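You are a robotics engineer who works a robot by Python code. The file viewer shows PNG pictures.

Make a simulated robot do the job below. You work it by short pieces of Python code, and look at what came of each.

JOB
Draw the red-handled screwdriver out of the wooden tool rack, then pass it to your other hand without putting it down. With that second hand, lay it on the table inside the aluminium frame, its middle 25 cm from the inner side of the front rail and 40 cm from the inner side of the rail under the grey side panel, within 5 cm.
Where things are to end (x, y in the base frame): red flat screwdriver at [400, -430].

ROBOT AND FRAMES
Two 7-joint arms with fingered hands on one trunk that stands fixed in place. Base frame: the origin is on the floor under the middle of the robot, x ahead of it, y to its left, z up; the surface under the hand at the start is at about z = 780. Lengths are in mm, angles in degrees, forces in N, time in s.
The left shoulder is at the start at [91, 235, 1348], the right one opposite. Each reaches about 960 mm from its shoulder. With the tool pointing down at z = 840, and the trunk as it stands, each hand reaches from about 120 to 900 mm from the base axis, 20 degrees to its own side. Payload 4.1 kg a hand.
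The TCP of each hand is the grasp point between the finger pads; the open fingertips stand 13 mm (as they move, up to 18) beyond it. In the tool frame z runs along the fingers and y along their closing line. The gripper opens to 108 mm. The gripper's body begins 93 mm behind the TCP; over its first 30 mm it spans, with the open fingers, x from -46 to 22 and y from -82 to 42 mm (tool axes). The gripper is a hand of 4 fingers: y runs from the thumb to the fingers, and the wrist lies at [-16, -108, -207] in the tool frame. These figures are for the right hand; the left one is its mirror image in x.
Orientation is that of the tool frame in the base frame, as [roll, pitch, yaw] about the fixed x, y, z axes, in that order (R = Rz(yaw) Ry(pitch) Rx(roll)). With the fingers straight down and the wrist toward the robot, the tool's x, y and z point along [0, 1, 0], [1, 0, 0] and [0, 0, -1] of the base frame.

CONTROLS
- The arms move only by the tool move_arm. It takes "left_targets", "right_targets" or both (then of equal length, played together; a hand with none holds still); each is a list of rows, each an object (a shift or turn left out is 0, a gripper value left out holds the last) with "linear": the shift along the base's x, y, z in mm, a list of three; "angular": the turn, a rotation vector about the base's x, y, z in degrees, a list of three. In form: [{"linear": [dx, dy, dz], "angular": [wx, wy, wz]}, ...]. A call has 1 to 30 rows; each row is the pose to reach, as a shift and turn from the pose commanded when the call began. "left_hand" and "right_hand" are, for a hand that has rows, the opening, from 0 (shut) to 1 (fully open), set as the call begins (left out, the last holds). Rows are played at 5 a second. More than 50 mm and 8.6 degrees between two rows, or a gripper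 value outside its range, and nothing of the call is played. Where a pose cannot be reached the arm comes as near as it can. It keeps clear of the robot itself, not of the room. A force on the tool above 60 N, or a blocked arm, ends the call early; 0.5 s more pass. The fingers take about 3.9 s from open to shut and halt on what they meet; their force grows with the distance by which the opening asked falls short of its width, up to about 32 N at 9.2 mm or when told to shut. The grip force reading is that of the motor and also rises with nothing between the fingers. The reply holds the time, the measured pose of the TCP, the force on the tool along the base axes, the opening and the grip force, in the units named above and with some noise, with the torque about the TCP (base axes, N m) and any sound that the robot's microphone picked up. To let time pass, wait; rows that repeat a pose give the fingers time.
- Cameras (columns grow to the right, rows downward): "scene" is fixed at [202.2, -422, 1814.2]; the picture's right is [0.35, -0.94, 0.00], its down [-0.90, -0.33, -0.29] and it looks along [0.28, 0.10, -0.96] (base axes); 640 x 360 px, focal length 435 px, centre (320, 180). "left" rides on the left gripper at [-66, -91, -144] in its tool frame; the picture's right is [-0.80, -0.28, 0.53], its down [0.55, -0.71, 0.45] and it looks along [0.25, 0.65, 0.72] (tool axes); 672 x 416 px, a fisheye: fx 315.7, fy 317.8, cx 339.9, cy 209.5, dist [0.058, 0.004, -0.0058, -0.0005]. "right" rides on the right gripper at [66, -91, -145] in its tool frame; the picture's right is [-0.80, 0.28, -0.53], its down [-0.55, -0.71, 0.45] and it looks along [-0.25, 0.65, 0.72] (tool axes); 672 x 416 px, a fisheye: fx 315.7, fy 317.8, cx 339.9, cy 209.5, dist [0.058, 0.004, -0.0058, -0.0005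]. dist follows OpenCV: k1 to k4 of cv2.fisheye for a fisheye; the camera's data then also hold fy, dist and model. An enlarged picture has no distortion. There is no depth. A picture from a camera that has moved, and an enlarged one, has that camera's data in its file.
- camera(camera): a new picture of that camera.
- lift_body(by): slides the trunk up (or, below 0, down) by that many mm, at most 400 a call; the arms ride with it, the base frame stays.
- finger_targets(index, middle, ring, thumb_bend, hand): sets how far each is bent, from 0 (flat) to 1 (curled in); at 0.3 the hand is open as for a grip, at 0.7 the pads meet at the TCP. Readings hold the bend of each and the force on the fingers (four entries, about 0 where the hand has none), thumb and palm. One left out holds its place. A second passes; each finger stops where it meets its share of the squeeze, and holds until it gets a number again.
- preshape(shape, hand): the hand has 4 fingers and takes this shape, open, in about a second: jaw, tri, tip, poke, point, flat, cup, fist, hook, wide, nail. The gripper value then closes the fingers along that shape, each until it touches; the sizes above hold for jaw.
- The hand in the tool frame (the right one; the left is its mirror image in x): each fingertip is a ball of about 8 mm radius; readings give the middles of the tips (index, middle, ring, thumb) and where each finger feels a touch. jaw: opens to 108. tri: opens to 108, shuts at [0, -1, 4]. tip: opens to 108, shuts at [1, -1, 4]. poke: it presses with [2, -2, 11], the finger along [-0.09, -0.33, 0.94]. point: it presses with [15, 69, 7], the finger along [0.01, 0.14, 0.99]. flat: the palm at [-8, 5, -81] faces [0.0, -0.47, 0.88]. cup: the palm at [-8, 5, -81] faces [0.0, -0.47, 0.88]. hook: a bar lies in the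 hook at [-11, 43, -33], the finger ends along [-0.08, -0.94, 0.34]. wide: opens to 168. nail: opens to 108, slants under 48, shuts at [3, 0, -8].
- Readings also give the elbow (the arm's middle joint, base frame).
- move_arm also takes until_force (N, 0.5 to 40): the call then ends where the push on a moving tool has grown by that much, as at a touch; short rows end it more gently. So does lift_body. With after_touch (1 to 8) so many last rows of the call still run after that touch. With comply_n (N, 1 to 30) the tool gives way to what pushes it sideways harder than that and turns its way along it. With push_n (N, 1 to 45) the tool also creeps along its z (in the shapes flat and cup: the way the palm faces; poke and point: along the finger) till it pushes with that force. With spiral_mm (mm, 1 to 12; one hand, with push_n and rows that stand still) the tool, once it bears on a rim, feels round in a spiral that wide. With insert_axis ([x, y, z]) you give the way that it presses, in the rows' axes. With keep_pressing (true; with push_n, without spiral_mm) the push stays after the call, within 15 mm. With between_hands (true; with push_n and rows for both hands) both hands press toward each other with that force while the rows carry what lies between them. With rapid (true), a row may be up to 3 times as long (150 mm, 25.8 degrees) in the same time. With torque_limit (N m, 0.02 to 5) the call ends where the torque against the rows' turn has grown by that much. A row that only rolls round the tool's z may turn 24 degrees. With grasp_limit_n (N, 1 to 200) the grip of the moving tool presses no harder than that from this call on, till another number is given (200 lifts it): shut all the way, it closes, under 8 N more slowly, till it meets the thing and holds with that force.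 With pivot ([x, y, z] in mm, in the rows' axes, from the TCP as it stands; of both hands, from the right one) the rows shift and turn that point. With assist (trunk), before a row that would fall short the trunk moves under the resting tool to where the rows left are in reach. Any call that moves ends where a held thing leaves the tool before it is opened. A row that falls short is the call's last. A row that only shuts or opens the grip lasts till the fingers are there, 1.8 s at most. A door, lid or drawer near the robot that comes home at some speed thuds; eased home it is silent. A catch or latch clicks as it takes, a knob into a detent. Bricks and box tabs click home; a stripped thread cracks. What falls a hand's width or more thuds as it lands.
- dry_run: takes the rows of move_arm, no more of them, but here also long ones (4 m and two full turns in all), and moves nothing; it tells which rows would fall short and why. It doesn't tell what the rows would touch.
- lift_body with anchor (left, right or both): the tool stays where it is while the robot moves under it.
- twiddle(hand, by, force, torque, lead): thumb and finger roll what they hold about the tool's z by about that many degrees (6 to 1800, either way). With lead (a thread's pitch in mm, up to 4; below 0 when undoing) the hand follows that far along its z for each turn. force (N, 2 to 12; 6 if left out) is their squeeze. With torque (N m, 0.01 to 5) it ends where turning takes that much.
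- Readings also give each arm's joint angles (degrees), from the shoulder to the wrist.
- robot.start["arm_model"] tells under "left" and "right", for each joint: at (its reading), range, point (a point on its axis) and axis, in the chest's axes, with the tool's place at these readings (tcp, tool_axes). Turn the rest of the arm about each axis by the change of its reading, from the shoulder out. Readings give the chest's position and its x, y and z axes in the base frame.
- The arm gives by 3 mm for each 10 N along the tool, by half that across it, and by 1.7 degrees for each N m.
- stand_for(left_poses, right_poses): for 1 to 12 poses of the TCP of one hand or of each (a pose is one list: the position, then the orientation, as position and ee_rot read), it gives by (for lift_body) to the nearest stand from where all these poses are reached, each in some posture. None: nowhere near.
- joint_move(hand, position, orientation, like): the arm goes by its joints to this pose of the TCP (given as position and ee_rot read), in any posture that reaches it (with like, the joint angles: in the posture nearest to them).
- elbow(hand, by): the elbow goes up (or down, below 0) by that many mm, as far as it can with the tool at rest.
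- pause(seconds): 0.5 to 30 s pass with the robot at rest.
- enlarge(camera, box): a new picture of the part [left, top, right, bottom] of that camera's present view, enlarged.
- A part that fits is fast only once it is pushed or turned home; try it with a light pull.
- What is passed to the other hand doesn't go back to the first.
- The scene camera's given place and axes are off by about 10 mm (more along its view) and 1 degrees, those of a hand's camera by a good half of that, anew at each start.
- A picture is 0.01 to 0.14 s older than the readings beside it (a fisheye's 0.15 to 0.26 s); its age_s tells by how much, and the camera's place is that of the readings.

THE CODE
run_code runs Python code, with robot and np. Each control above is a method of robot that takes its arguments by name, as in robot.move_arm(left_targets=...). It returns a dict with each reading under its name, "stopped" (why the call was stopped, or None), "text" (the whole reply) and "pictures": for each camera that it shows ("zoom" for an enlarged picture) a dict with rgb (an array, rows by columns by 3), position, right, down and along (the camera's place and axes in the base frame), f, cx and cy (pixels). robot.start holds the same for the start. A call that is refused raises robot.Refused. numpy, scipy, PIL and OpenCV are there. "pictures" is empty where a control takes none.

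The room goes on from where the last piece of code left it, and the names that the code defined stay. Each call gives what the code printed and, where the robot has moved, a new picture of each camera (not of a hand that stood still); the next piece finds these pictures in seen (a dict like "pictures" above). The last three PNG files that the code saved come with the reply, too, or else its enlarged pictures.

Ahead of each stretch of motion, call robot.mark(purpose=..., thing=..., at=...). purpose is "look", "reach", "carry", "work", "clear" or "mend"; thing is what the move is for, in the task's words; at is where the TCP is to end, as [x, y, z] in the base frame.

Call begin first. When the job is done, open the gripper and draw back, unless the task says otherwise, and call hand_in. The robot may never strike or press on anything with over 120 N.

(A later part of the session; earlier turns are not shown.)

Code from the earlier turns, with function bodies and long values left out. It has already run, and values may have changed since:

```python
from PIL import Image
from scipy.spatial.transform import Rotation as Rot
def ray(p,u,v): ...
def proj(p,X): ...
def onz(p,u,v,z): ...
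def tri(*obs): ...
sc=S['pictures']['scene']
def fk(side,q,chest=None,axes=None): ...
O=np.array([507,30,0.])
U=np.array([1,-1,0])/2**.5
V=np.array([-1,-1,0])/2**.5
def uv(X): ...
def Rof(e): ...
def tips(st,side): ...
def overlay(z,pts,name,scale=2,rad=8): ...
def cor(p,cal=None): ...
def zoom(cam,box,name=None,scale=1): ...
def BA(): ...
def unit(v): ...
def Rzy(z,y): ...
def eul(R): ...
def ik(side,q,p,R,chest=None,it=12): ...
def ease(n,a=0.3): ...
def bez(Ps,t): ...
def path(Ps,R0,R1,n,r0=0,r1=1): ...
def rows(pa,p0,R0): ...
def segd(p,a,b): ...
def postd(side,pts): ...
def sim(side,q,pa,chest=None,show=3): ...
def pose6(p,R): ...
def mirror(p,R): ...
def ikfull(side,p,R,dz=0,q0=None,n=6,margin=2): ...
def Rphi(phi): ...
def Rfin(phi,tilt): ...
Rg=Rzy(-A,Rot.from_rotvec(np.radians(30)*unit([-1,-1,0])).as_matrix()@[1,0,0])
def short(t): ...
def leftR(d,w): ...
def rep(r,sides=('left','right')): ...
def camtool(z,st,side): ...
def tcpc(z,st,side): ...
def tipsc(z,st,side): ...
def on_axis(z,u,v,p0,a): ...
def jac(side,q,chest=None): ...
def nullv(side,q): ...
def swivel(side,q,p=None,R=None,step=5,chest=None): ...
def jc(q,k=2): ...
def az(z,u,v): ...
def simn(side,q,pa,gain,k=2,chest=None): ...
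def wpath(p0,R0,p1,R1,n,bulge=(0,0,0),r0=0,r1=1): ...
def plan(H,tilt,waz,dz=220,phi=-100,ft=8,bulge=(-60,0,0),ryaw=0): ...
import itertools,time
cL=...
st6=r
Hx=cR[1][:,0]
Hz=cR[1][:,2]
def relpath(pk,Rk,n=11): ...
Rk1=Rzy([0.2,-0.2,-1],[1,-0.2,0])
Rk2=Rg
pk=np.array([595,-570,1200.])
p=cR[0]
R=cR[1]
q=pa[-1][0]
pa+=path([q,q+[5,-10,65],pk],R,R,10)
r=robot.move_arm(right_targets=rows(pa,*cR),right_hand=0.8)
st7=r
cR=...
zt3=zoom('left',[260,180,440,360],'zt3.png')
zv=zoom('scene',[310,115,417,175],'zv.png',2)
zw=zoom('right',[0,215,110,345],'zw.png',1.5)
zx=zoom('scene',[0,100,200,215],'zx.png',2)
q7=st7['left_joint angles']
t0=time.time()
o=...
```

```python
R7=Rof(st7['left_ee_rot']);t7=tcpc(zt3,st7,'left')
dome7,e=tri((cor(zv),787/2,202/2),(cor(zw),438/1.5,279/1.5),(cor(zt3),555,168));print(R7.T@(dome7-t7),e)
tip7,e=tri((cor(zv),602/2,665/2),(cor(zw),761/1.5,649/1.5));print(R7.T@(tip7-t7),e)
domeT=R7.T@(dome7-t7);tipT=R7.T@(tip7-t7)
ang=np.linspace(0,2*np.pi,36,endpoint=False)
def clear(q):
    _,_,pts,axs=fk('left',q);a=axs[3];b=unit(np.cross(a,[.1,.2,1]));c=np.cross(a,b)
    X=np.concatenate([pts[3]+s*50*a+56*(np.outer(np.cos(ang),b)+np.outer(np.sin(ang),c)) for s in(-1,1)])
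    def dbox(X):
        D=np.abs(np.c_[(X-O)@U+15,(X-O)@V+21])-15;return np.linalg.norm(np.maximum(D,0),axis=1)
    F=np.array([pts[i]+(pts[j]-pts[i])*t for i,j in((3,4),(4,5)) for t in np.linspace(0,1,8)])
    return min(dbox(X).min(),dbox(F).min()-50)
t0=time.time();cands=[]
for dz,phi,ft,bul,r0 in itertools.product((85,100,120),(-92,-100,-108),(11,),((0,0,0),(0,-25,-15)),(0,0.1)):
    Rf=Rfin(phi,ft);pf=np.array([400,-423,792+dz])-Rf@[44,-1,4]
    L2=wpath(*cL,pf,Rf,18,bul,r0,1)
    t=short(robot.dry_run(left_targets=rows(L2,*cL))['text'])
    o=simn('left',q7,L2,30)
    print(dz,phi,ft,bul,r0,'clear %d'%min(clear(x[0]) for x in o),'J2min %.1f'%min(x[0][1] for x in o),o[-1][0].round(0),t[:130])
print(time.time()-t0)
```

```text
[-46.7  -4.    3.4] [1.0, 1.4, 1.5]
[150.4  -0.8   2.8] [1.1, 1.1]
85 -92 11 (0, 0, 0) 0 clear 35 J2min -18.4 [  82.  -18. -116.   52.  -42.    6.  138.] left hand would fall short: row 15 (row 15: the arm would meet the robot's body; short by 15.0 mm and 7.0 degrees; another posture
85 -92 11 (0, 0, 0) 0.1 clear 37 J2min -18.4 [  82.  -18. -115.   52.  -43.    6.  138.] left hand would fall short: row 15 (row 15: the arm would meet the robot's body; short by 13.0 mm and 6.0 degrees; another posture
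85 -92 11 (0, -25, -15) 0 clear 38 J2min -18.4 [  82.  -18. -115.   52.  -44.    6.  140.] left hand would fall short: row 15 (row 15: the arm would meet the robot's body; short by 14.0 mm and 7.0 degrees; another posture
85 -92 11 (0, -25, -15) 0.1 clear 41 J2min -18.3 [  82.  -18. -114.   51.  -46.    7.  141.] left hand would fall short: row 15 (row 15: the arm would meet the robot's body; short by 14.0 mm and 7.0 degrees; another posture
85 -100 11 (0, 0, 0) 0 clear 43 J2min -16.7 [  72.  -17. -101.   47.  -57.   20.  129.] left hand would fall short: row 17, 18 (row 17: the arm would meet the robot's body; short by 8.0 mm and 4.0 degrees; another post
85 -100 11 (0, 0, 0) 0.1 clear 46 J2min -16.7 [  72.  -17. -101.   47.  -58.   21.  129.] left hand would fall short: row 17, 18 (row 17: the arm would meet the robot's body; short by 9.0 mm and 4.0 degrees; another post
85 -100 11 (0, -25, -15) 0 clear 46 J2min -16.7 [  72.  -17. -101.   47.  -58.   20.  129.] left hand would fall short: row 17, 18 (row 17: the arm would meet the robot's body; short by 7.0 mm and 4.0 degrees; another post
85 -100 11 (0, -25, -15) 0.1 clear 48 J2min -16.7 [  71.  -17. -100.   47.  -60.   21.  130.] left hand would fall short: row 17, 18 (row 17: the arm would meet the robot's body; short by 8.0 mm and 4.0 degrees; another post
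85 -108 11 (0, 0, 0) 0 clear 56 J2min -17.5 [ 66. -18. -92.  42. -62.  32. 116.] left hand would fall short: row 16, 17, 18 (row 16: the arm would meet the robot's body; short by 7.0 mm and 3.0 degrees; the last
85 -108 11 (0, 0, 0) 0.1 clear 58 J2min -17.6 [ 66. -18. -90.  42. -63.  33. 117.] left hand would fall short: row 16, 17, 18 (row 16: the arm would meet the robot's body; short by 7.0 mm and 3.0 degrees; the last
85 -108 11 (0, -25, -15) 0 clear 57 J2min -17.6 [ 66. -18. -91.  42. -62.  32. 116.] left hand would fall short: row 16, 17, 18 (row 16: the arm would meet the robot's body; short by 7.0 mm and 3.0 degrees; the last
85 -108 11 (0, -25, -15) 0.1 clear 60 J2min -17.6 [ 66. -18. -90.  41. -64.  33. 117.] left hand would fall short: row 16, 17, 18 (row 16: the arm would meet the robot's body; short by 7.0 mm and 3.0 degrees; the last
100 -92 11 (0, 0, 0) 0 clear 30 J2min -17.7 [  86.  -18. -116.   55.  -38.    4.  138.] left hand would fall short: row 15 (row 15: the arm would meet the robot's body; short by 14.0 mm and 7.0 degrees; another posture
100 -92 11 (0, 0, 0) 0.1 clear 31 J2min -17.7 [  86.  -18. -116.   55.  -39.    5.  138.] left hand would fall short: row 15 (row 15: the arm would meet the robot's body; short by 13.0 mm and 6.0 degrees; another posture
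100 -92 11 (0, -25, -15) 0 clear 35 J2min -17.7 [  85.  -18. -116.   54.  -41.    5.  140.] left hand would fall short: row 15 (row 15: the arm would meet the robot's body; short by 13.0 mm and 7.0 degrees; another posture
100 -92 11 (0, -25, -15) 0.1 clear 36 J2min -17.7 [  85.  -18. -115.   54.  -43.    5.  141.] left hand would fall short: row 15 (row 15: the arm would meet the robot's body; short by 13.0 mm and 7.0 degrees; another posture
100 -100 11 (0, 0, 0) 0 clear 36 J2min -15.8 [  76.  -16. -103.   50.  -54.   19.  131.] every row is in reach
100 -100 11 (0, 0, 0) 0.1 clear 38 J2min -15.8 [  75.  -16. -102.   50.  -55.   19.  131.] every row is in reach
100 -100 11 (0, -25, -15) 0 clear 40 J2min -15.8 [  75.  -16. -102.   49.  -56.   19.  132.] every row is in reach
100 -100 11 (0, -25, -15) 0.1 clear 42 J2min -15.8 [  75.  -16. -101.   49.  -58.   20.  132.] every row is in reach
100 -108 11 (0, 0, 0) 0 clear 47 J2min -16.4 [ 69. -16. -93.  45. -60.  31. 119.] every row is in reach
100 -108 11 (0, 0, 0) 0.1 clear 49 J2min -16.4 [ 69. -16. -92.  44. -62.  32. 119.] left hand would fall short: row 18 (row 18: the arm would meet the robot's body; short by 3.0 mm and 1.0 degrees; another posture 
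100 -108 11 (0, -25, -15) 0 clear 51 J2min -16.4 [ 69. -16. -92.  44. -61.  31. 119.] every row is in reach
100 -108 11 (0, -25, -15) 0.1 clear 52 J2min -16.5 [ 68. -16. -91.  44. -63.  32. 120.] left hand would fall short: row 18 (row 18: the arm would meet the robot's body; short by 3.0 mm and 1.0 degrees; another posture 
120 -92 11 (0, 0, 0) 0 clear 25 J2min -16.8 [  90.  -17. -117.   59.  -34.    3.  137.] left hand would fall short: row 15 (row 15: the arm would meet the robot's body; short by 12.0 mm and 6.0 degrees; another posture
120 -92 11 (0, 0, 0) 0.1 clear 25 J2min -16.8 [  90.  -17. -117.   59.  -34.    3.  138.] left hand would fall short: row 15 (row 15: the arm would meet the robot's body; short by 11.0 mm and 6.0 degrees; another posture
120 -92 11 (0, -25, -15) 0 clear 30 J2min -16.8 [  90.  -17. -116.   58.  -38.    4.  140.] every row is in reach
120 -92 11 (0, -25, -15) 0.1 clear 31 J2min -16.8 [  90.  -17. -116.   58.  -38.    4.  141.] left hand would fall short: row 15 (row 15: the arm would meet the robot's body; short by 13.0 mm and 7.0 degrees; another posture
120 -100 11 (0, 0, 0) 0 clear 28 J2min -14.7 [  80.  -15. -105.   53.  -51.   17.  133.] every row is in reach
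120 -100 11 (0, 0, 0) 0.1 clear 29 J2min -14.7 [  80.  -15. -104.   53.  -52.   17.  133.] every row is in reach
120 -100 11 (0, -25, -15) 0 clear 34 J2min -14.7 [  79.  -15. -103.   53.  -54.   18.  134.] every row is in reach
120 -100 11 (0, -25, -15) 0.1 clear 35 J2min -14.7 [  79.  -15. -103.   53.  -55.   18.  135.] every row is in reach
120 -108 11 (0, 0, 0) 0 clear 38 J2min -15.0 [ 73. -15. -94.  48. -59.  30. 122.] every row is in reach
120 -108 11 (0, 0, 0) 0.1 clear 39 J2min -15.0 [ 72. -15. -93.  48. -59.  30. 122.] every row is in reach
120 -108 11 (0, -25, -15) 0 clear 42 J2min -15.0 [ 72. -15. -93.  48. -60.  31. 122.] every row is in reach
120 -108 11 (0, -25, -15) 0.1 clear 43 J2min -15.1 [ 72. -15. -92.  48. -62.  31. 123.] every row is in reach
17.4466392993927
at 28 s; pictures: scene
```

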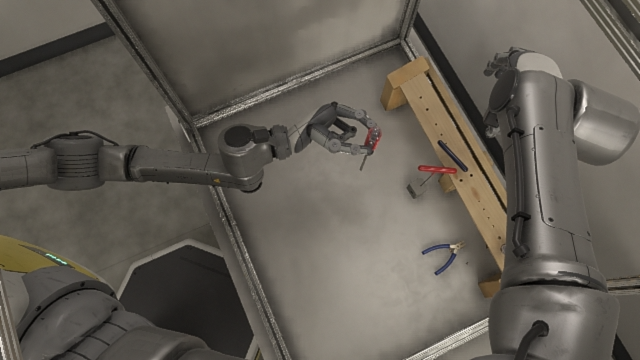

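```python
Rf=Rfin(-104,10.5);pf=np.array([400,-424,792+128.])-Rf@[44,-1,4]
L2=wpath(*cL,pf,Rf,19,(0,-25,-15))
t=short(robot.dry_run(left_targets=rows(L2+[(pf-[0,0,12],Rf),(pf-[0,0,24],Rf)],*cL))['text']);print(t)
cl=[min(clear(x[0]) for x in simn('left',q7,L2,g)) for g in(0,30,100)];print(cl)
dT=min(segd(p+R@x,np.array([538,-520,955.]),np.array([560,-592,955.])) for p,R in L2 for x in(tipT,tipT/2,[30,50,-30]));print('T-handle',dT)
stp=max(Rot.from_matrix(L2[i+1][1]@L2[i][1].T).magnitude()*57.3 for i in range(len(L2)-1));print(stp)
if t.startswith('every row') and min(cl)>25 and dT>50:
    robot.mark(purpose='carry',thing='red-handled screwdriver, to the table inside the aluminium frame',at=[float(pf[0]),float(pf[1]),796.])
    r=robot.move_arm(left_targets=rows(L2,*cL));rep(r,['left']);st8=r
    print('clear',clear(r['left_joint angles']),pf)
    if r['stopped'] is None:
        cL=(pf.copy(),Rf.copy())
        if np.linalg.norm(np.array(r['left_position'])-pf)<10 and min(r['left_finger forces'][:2])>4:
            r=robot.lift_body(by=-108);rep(r);st8=r
    zy=zoom('left',[260,180,440,360],'zy.png')
```

```text
every row is in reach
[np.float64(37.922537635169846), np.float64(36.314173684691), np.float64(33.97571987792786)]
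T-handle 85.42743708334459
8.22762860517707
stopped None t 31.7 chest [4.6, -4.4, 1333.1]
left {'position': [356.5, -411.5, 926.1], 'ee_rot': [169.7, 0.0, -14.0], 'wrist_force': [-1.0, -0.1, -0.8], 'torque': [-0.01, 0.0, 0.03], 'finger_gap': 16.0, 'grip_force': 18.3, 'shape': 'tri', 'bend': [0.64, 0.64, 1.0, 0.63], 'finger forces': [10.0, 7.7, 0.1, 0.0, 18.0, 0.0], 'fingertips': [[-10.3, 15.5, 3.3], [9.5, 15.7, 3.8], [28.0, -4.8, -70.8], [1.1, -18.0, 3.0]], 'touch': [[-10.5, 10.4, 5.1], [8.7, 11.0, 4.9], None, [-0.4, -12.8, 3.1]], 'joint angles': [79.9, -13.6, -101.1, 54.2, -53.6, 21.5, 130.4], 'elbow': [397.8, 42.1, 1227.9]}
left joints allow a turn about the tool's z of [0.0, 0.0]
clear 39.901683321284324 [ 357.2 -413.6  924.1]
stopped None t 33.6 chest [3.1, -4.9, 1226.0]
left {'position': [356.5, -411.9, 816.1], 'ee_rot': [169.8, 0.0, -14.0], 'wrist_force': [-0.2, 0.2, -0.1], 'torque': [0.02, -0.03, -0.02], 'finger_gap': 15.7, 'grip_force': 18.0, 'shape': 'tri', 'bend': [0.64, 0.64, 1.0, 0.63], 'finger forces': [10.0, 7.9, 0.1, 0.1, 18.2, 0.1], 'fingertips': [[-10.3, 15.5, 3.3], [9.5, 15.7, 3.8], [28.0, -4.8, -70.8], [1.1, -18.0, 3.0]], 'touch': [[-10.4, 9.7, 5.5], [9.0, 11.6, 4.9], None, [-0.1, -12.5, 1.7]], 'joint angles': [79.7, -13.6, -101.0, 54.0, -53.8, 21.7, 130.4], 'elbow': [396.8, 37.4, 1117.0]}
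right {'position': [591.5, -570.5, 1095.3], 'ee_rot': [175.9, -6.1, 99.6], 'wrist_force': [0.0, 0.2, 0.8], 'torque': [-0.04, -0.03, 0.01], 'finger_gap': 88.4, 'grip_force': 0.0, 'shape': 'tri', 'bend': [0.38, 0.38, 0.95, 0.37], 'finger forces': [0.1, 0.0, 0.0, 0.0, 0.0, 0.1], 'fingertips': [[10.5, 51.1, 4.2], [-9.6, 50.8, 5.0], [-27.4, -8.1, -60.1], [-6.4, -50.7, 3.3]], 'joint angles': [-42.8, 122.0, 28.4, 94.8, 129.9, -30.7, -8.7], 'elbow': [152.5, -566.9, 1398.8]}
at 34 s; pictures: scene, right, left, zy.png
```

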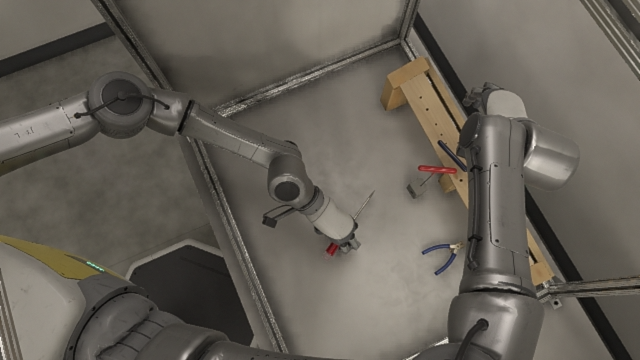

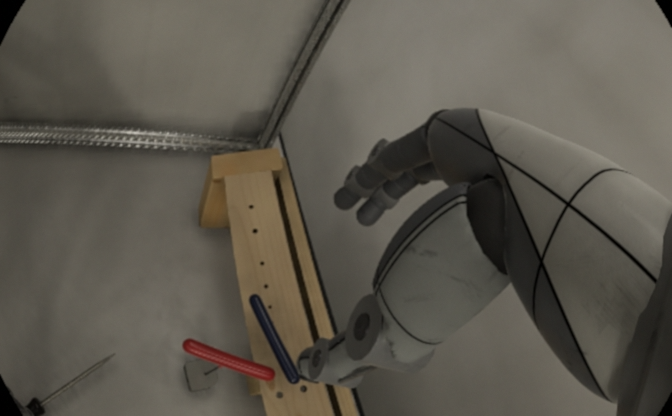

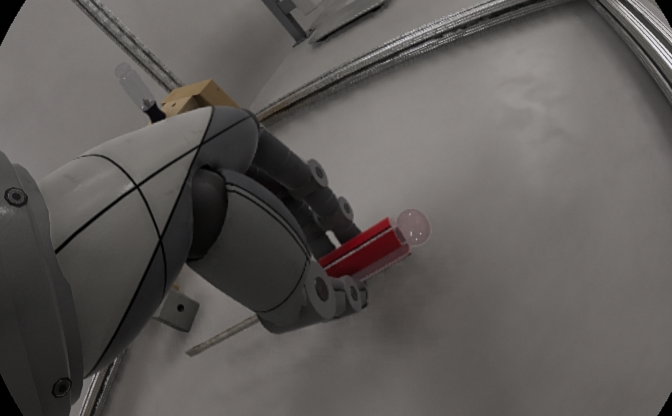

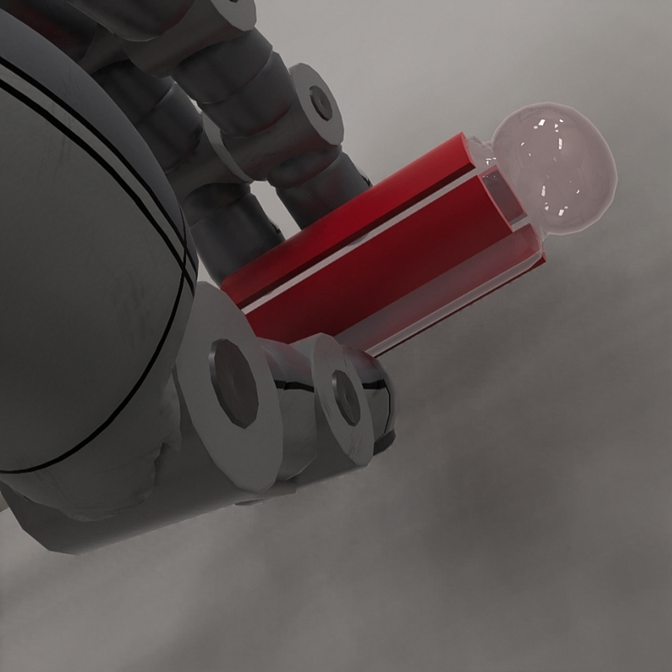

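```python
zs_=[-4,-9,-13,-16,-18,-20,-21.5,-23,-24.5,-26,-27.5]
r=robot.move_arm(left_targets=[dict(linear=[0,0,z]) for z in zs_],until_force=2.0);rep(r,['left']);st9=r
zy=zoom('left',[260,180,440,360],'zy.png')
zz=zoom('scene',[295,180,415,265],'zz.png',2)
```

```text
stopped stopped in row 8 (left hand): the force on the tool changed by as much as was asked; the commanded pose now lies on the row's line, as far along as the tool got t 35.6 chest [3.2, -5.0, 1225.9]
left {'position': [354.3, -412.2, 796.6], 'ee_rot': [169.8, 0.1, -14.1], 'wrist_force': [1.0, 0.1, -0.2], 'torque': [0.04, -0.01, 0.0], 'finger_gap': 15.8, 'grip_force': 17.5, 'shape': 'tri', 'bend': [0.64, 0.64, 1.0, 0.63], 'finger forces': [10.0, 8.2, 0.0, 0.0, 19.7, 0.1], 'fingertips': [[-10.3, 15.5, 3.3], [9.5, 15.7, 3.8], [28.0, -4.8, -70.8], [1.1, -18.0, 3.0]], 'touch': [[-9.8, 10.3, 5.2], [8.7, 10.2, 5.4], None, [-0.2, -12.8, 3.0]], 'joint angles': [76.6, -14.8, -101.3, 51.2, -53.6, 22.1, 127.3], 'elbow': [390.9, 36.3, 1097.0]}
left joints allow a turn about the tool's z of [0.0, 0.0]
stopped in row 8 (left hand) the force on the tool changed by as much as was asked; the commanded pose now lies on the row's line, as far along as the tool got
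at 36 s; pictures: scene, left, zy.png, zz.png
```

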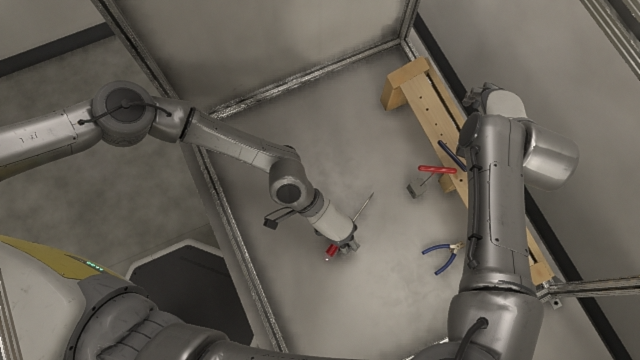

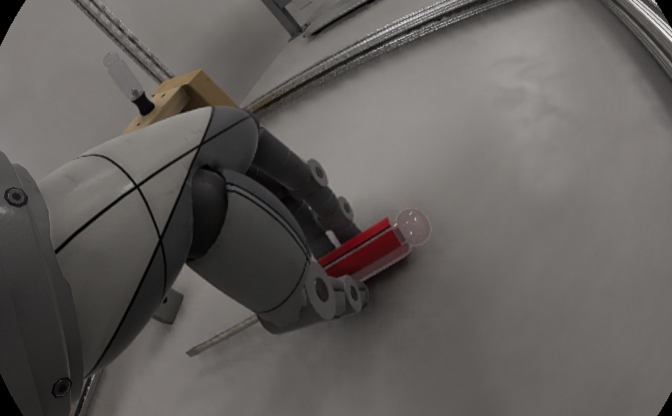

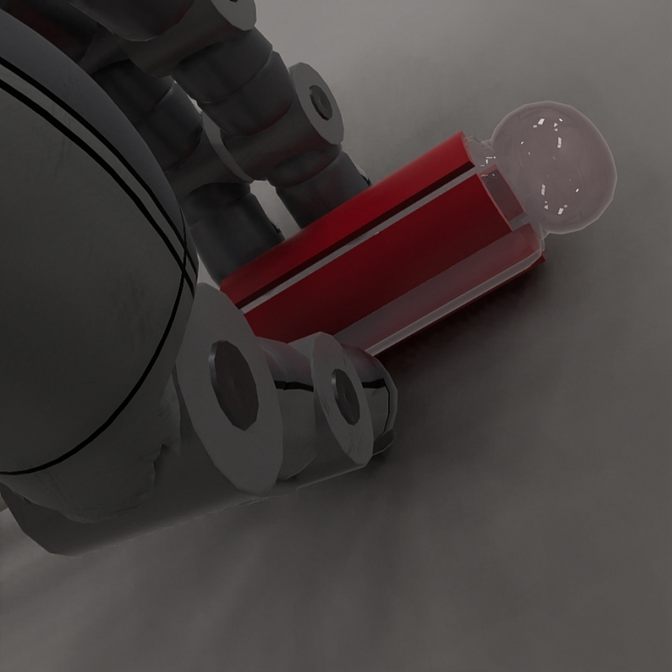

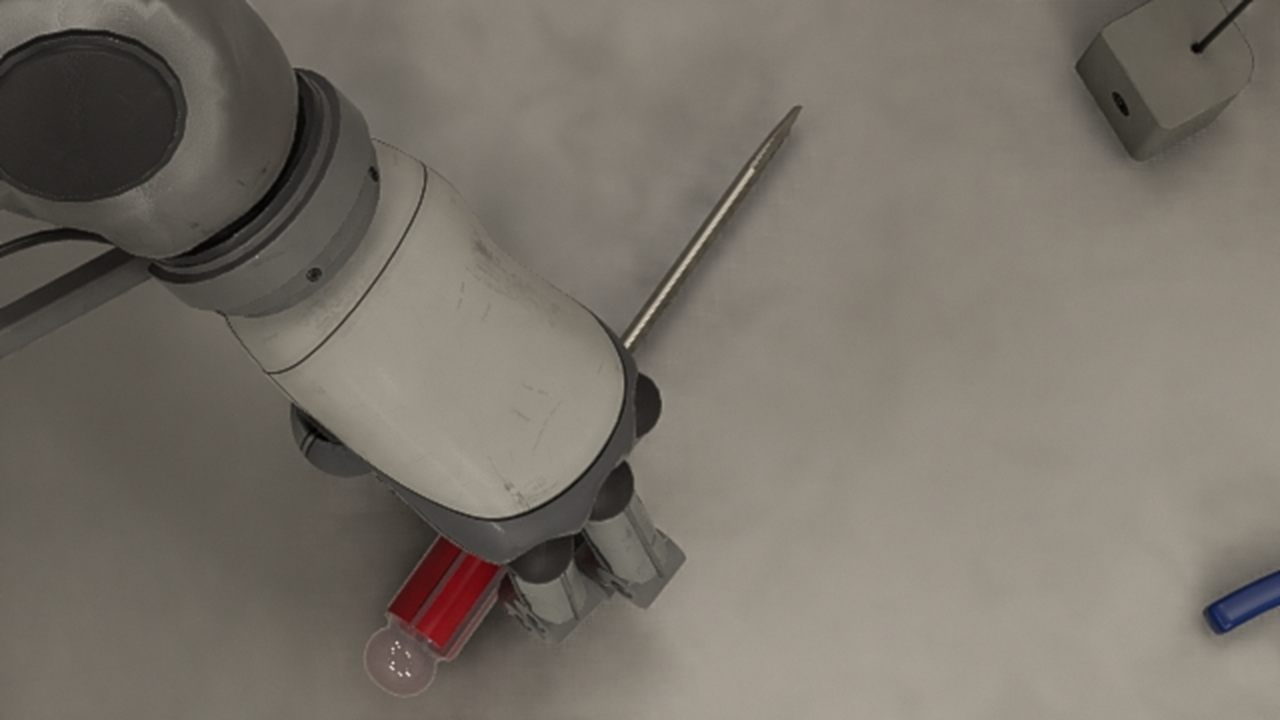

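```python
robot.mark(purpose='clear',thing='red-handled screwdriver, laid on the table',at=[355.,-412.,930.])
r=robot.move_arm(left_targets=[dict(linear=[0,0,z]) for z in(0,0,0.7,1.5,2.2,3)],left_hand=0.33);rep(r,['left']);st10=r
zy=zoom('left',[260,180,440,360],'zy.png')
zz2=zoom('scene',[295,180,415,265],'zz2.png',2)
```

```text
stopped None t 38.2 chest [3.2, -5.0, 1225.9]
left {'position': [356.9, -411.1, 799.8], 'ee_rot': [169.8, 0.1, -14.1], 'wrist_force': [0.3, 0.4, -0.7], 'torque': [0.0, 0.01, -0.03], 'finger_gap': 35.6, 'grip_force': 0.0, 'shape': 'tri', 'bend': [0.57, 0.57, 0.95, 0.56], 'finger forces': [0.1, 0.0, 0.0, 0.1, 0.0, 0.0], 'fingertips': [[-10.3, 24.3, 5.0], [9.6, 26.5, 3.7], [27.2, -7.9, -59.7], [2.4, -27.5, 3.0]], 'joint angles': [77.1, -14.6, -101.2, 51.6, -53.5, 22.1, 127.8], 'elbow': [393.1, 39.5, 1103.1]}
left joints allow a turn about the tool's z of [0.0, 0.0]
at 38 s; pictures: scene, left, zy.png, zz2.png
```

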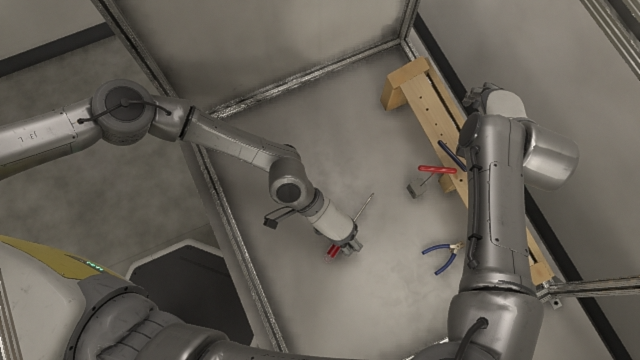

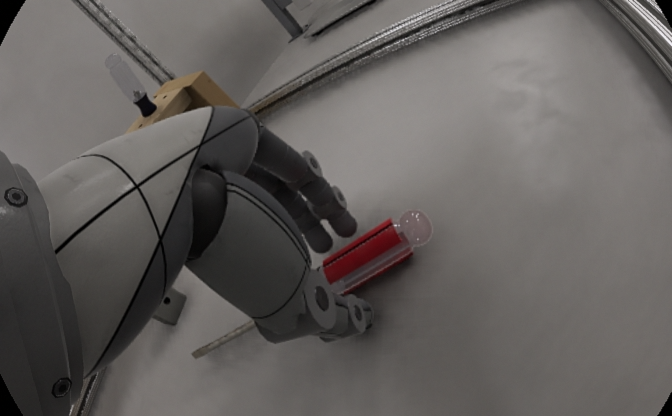

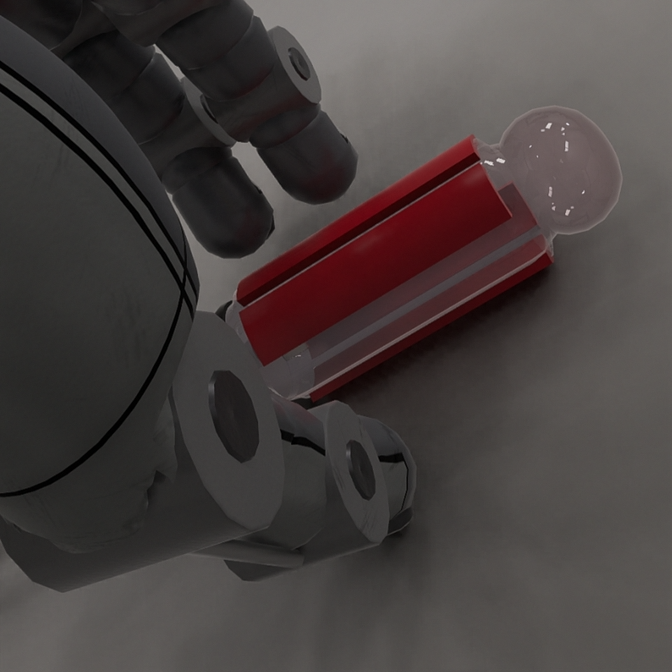

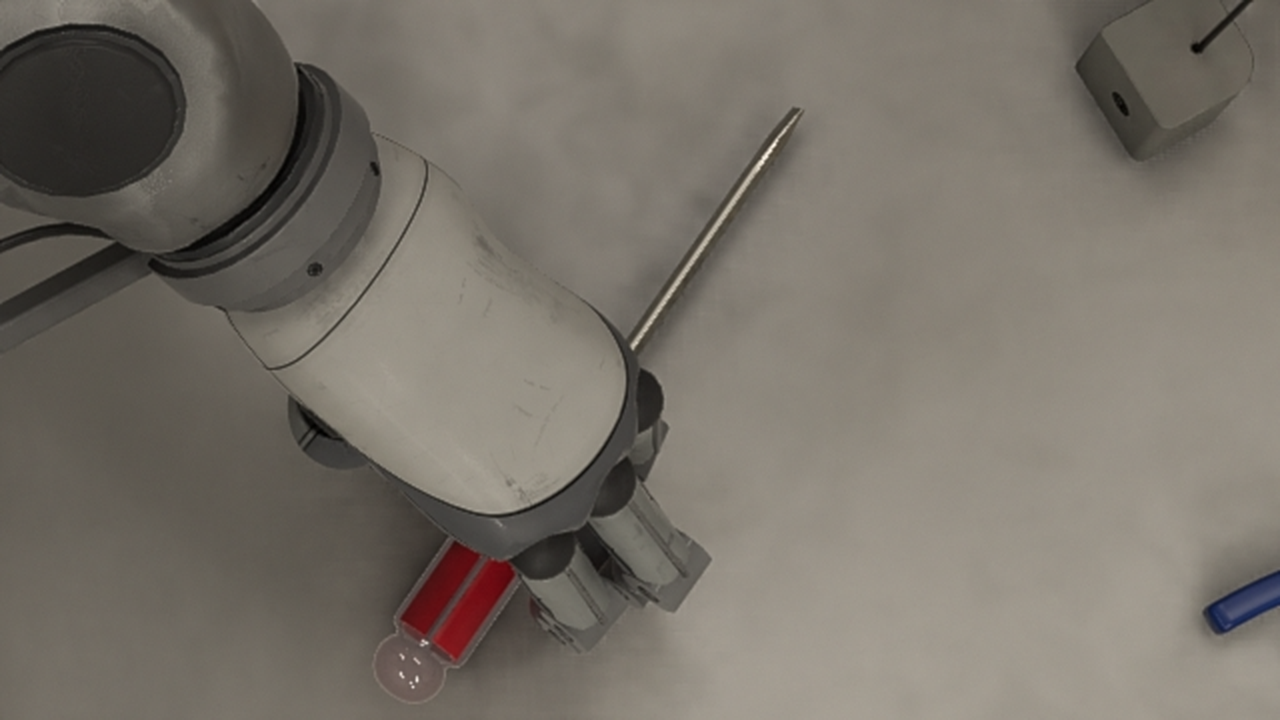

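```python
r=robot.move_arm(left_targets=[dict(linear=[0,0,z]) for z in(2,6,11,16,20,23)],left_hand=0.7);rep(r,['left'])
r=robot.lift_body(by=107);rep(r);st11=r
e1=zoom('scene',[295,180,415,265],'e1.png',2)
e2=zoom('left',[170,230,440,410],'e2.png',1.5)
pe=robot.camera(camera='scene')['pictures']['scene'];pe['cam']='scene'
Image.fromarray(np.vstack([sc['rgb'],pe['rgb']])).resize((1280,1440),Image.LANCZOS).save('e3.png')
```

```text
stopped None t 39.9 chest [3.2, -5.0, 1225.9]
left {'position': [355.2, -411.8, 823.2], 'ee_rot': [169.8, 0.1, -14.1], 'wrist_force': [0.2, -0.2, 0.4], 'torque': [0.0, 0.0, 0.02], 'finger_gap': 77.0, 'grip_force': 0.0, 'shape': 'tri', 'bend': [0.42, 0.42, 0.95, 0.42], 'finger forces': [0.0, 0.0, 0.1, 0.1, 0.0, 0.0], 'fingertips': [[-9.9, 45.0, 4.4], [8.6, 45.0, 4.8], [27.2, -7.9, -59.7], [4.8, -44.8, 2.3]], 'joint angles': [80.9, -13.3, -101.1, 54.9, -53.4, 21.4, 131.3], 'elbow': [400.9, 39.4, 1126.9]}
left joints allow a turn about the tool's z of [0.0, 0.0]
stopped None t 41.8 chest [4.1, -4.8, 1331.4]
left {'position': [355.4, -410.8, 929.5], 'ee_rot': [169.8, 0.1, -14.1], 'wrist_force': [-0.3, 0.2, -0.7], 'torque': [0.0, -0.02, 0.05], 'finger_gap': 77.0, 'grip_force': 0.1, 'shape': 'tri', 'bend': [0.42, 0.42, 0.95, 0.42], 'finger forces': [0.0, 0.1, 0.0, 0.1, 0.0, 0.0], 'fingertips': [[-9.9, 45.0, 4.4], [8.6, 45.0, 4.8], [27.2, -7.9, -59.7], [4.8, -44.8, 2.3]], 'joint angles': [80.7, -13.2, -100.9, 55.0, -53.9, 21.5, 131.5], 'elbow': [401.1, 39.4, 1230.1]}
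right {'position': [592.9, -570.9, 1199.3], 'ee_rot': [176.1, -6.1, 99.5], 'wrist_force': [-0.7, -0.6, 0.0], 'torque': [-0.01, -0.02, 0.03], 'finger_gap': 88.4, 'grip_force': 0.0, 'shape': 'tri', 'bend': [0.38, 0.38, 0.95, 0.37], 'finger forces': [0.0, 0.0, 0.0, 0.1, 0.1, 0.0], 'fingertips': [[10.5, 51.1, 4.2], [-9.6, 50.8, 5.0], [-27.4, -8.1, -60.1], [-6.4, -50.7, 3.3]], 'joint angles': [-42.8, 122.3, 28.0, 94.8, 130.5, -30.3, -9.1], 'elbow': [151.6, -566.0, 1507.7]}
at 42 s; pictures: scene, right, left, e1.png, e2.png, e3.png
```

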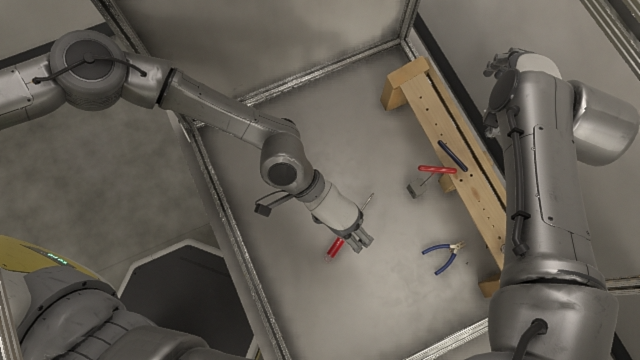

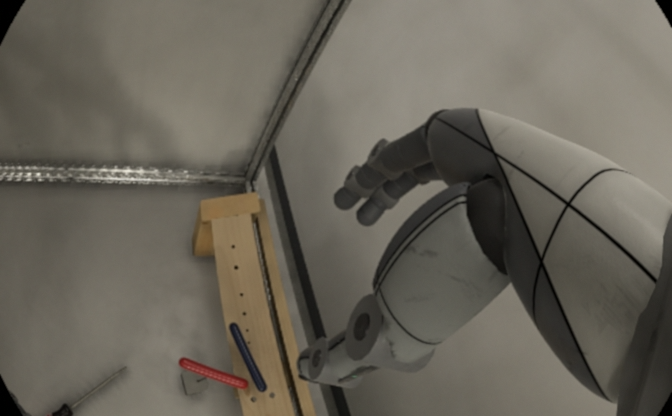

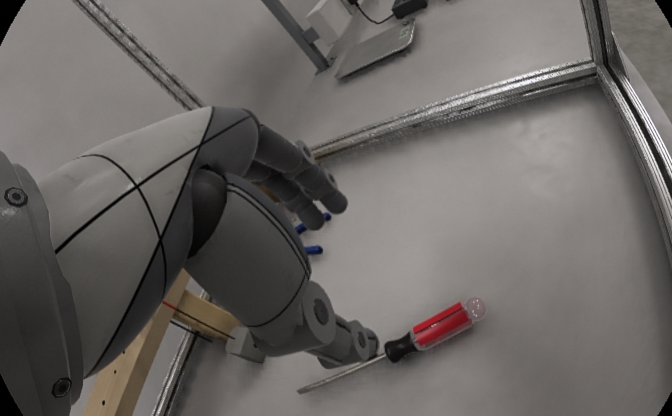

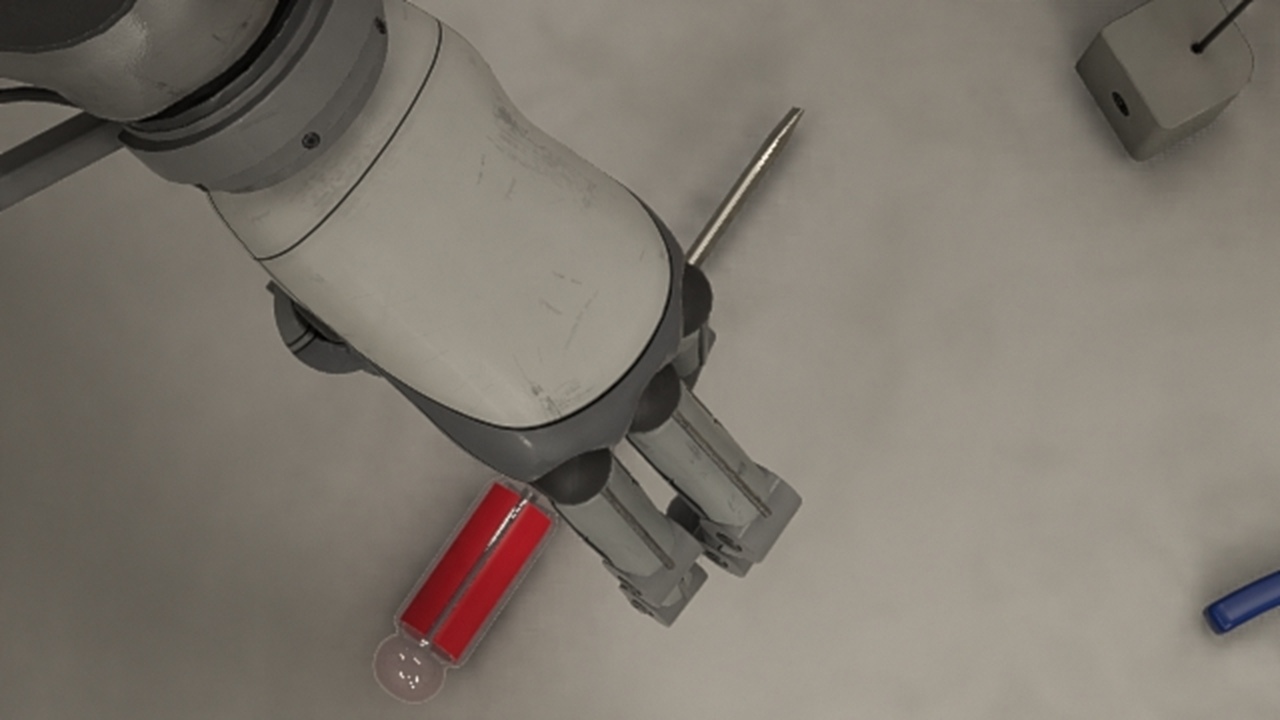

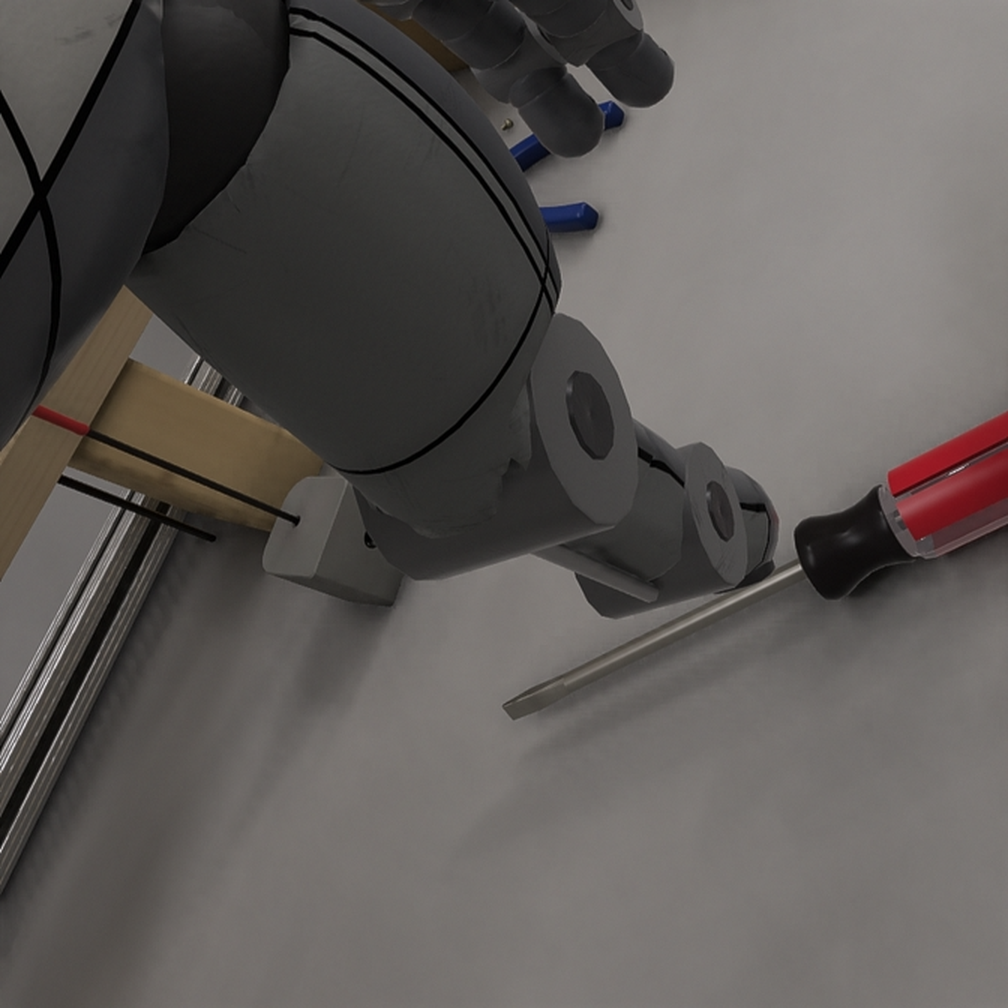

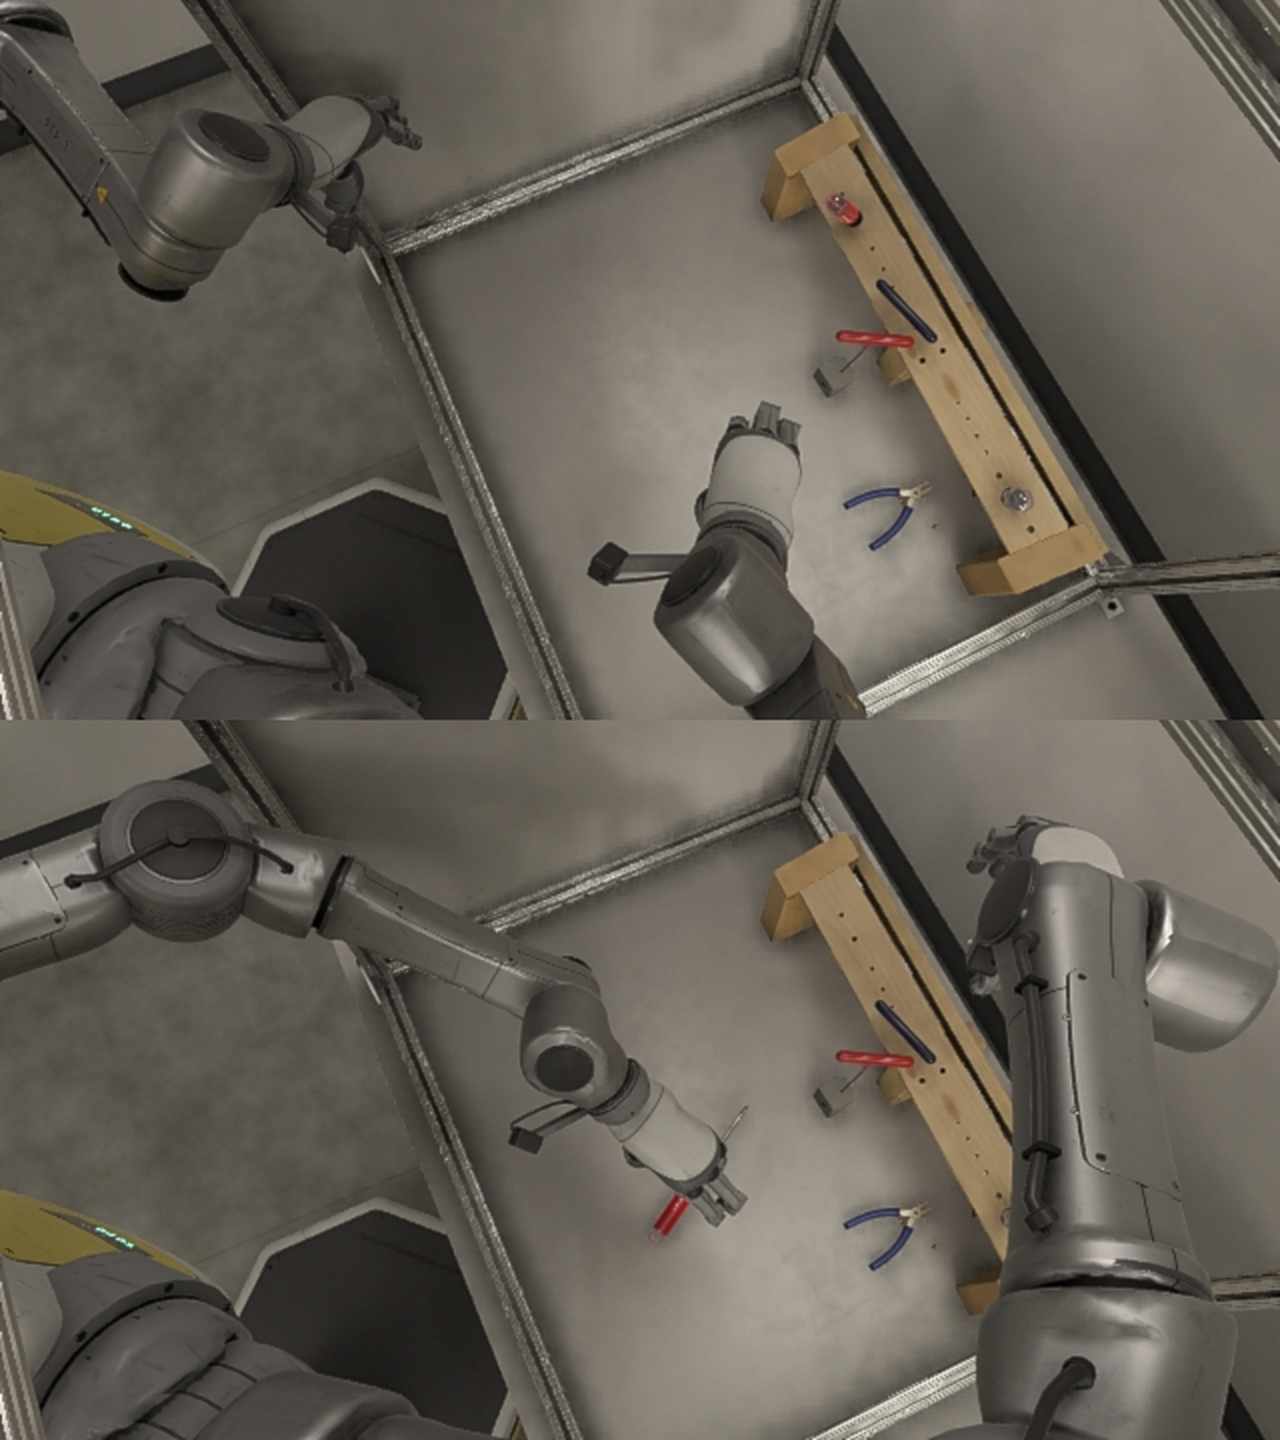

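```python
le=dict(st11['pictures'].get('left') or seen['left']);le['cam']='left'
tipE,e=tri((cor(e1),798/2,108/2),(cor(e2),508/1.5,712/1.5));print(tipE,e)
domE,e=tri((cor(e1),409/2,668/2),(cor(le),474,309));print(domE,e)
endE=domE+11*unit(domE-tipE);M=(endE+tipE)/2;print('middle',M,'length',np.linalg.norm(endE-tipE))
a,b,c=[onz(cor(sc),u/3,v/3,779)[:2] for u,v in((595,385),(872,1075),(1200,135))]
print('from front rail',segd(M[:2],a,b),'from side rail',segd(M[:2],a,c),'from goal',np.linalg.norm(M[:2]-[400,-430]))
```

```text
[ 504.5 -452.   791.3] [1.6, 1.6]
[ 313.3 -402.1  787.2] [1.3, 1.3]
middle [ 403.6 -425.6  789.2] length 208.65133781257558
from front rail 248.867810669005 from side rail 401.17595884075297 from goal 5.657578686761375
at 42 s; pictures: none, as the robot has not moved
```

Request:
hand_in()

```text
Handed in.
```

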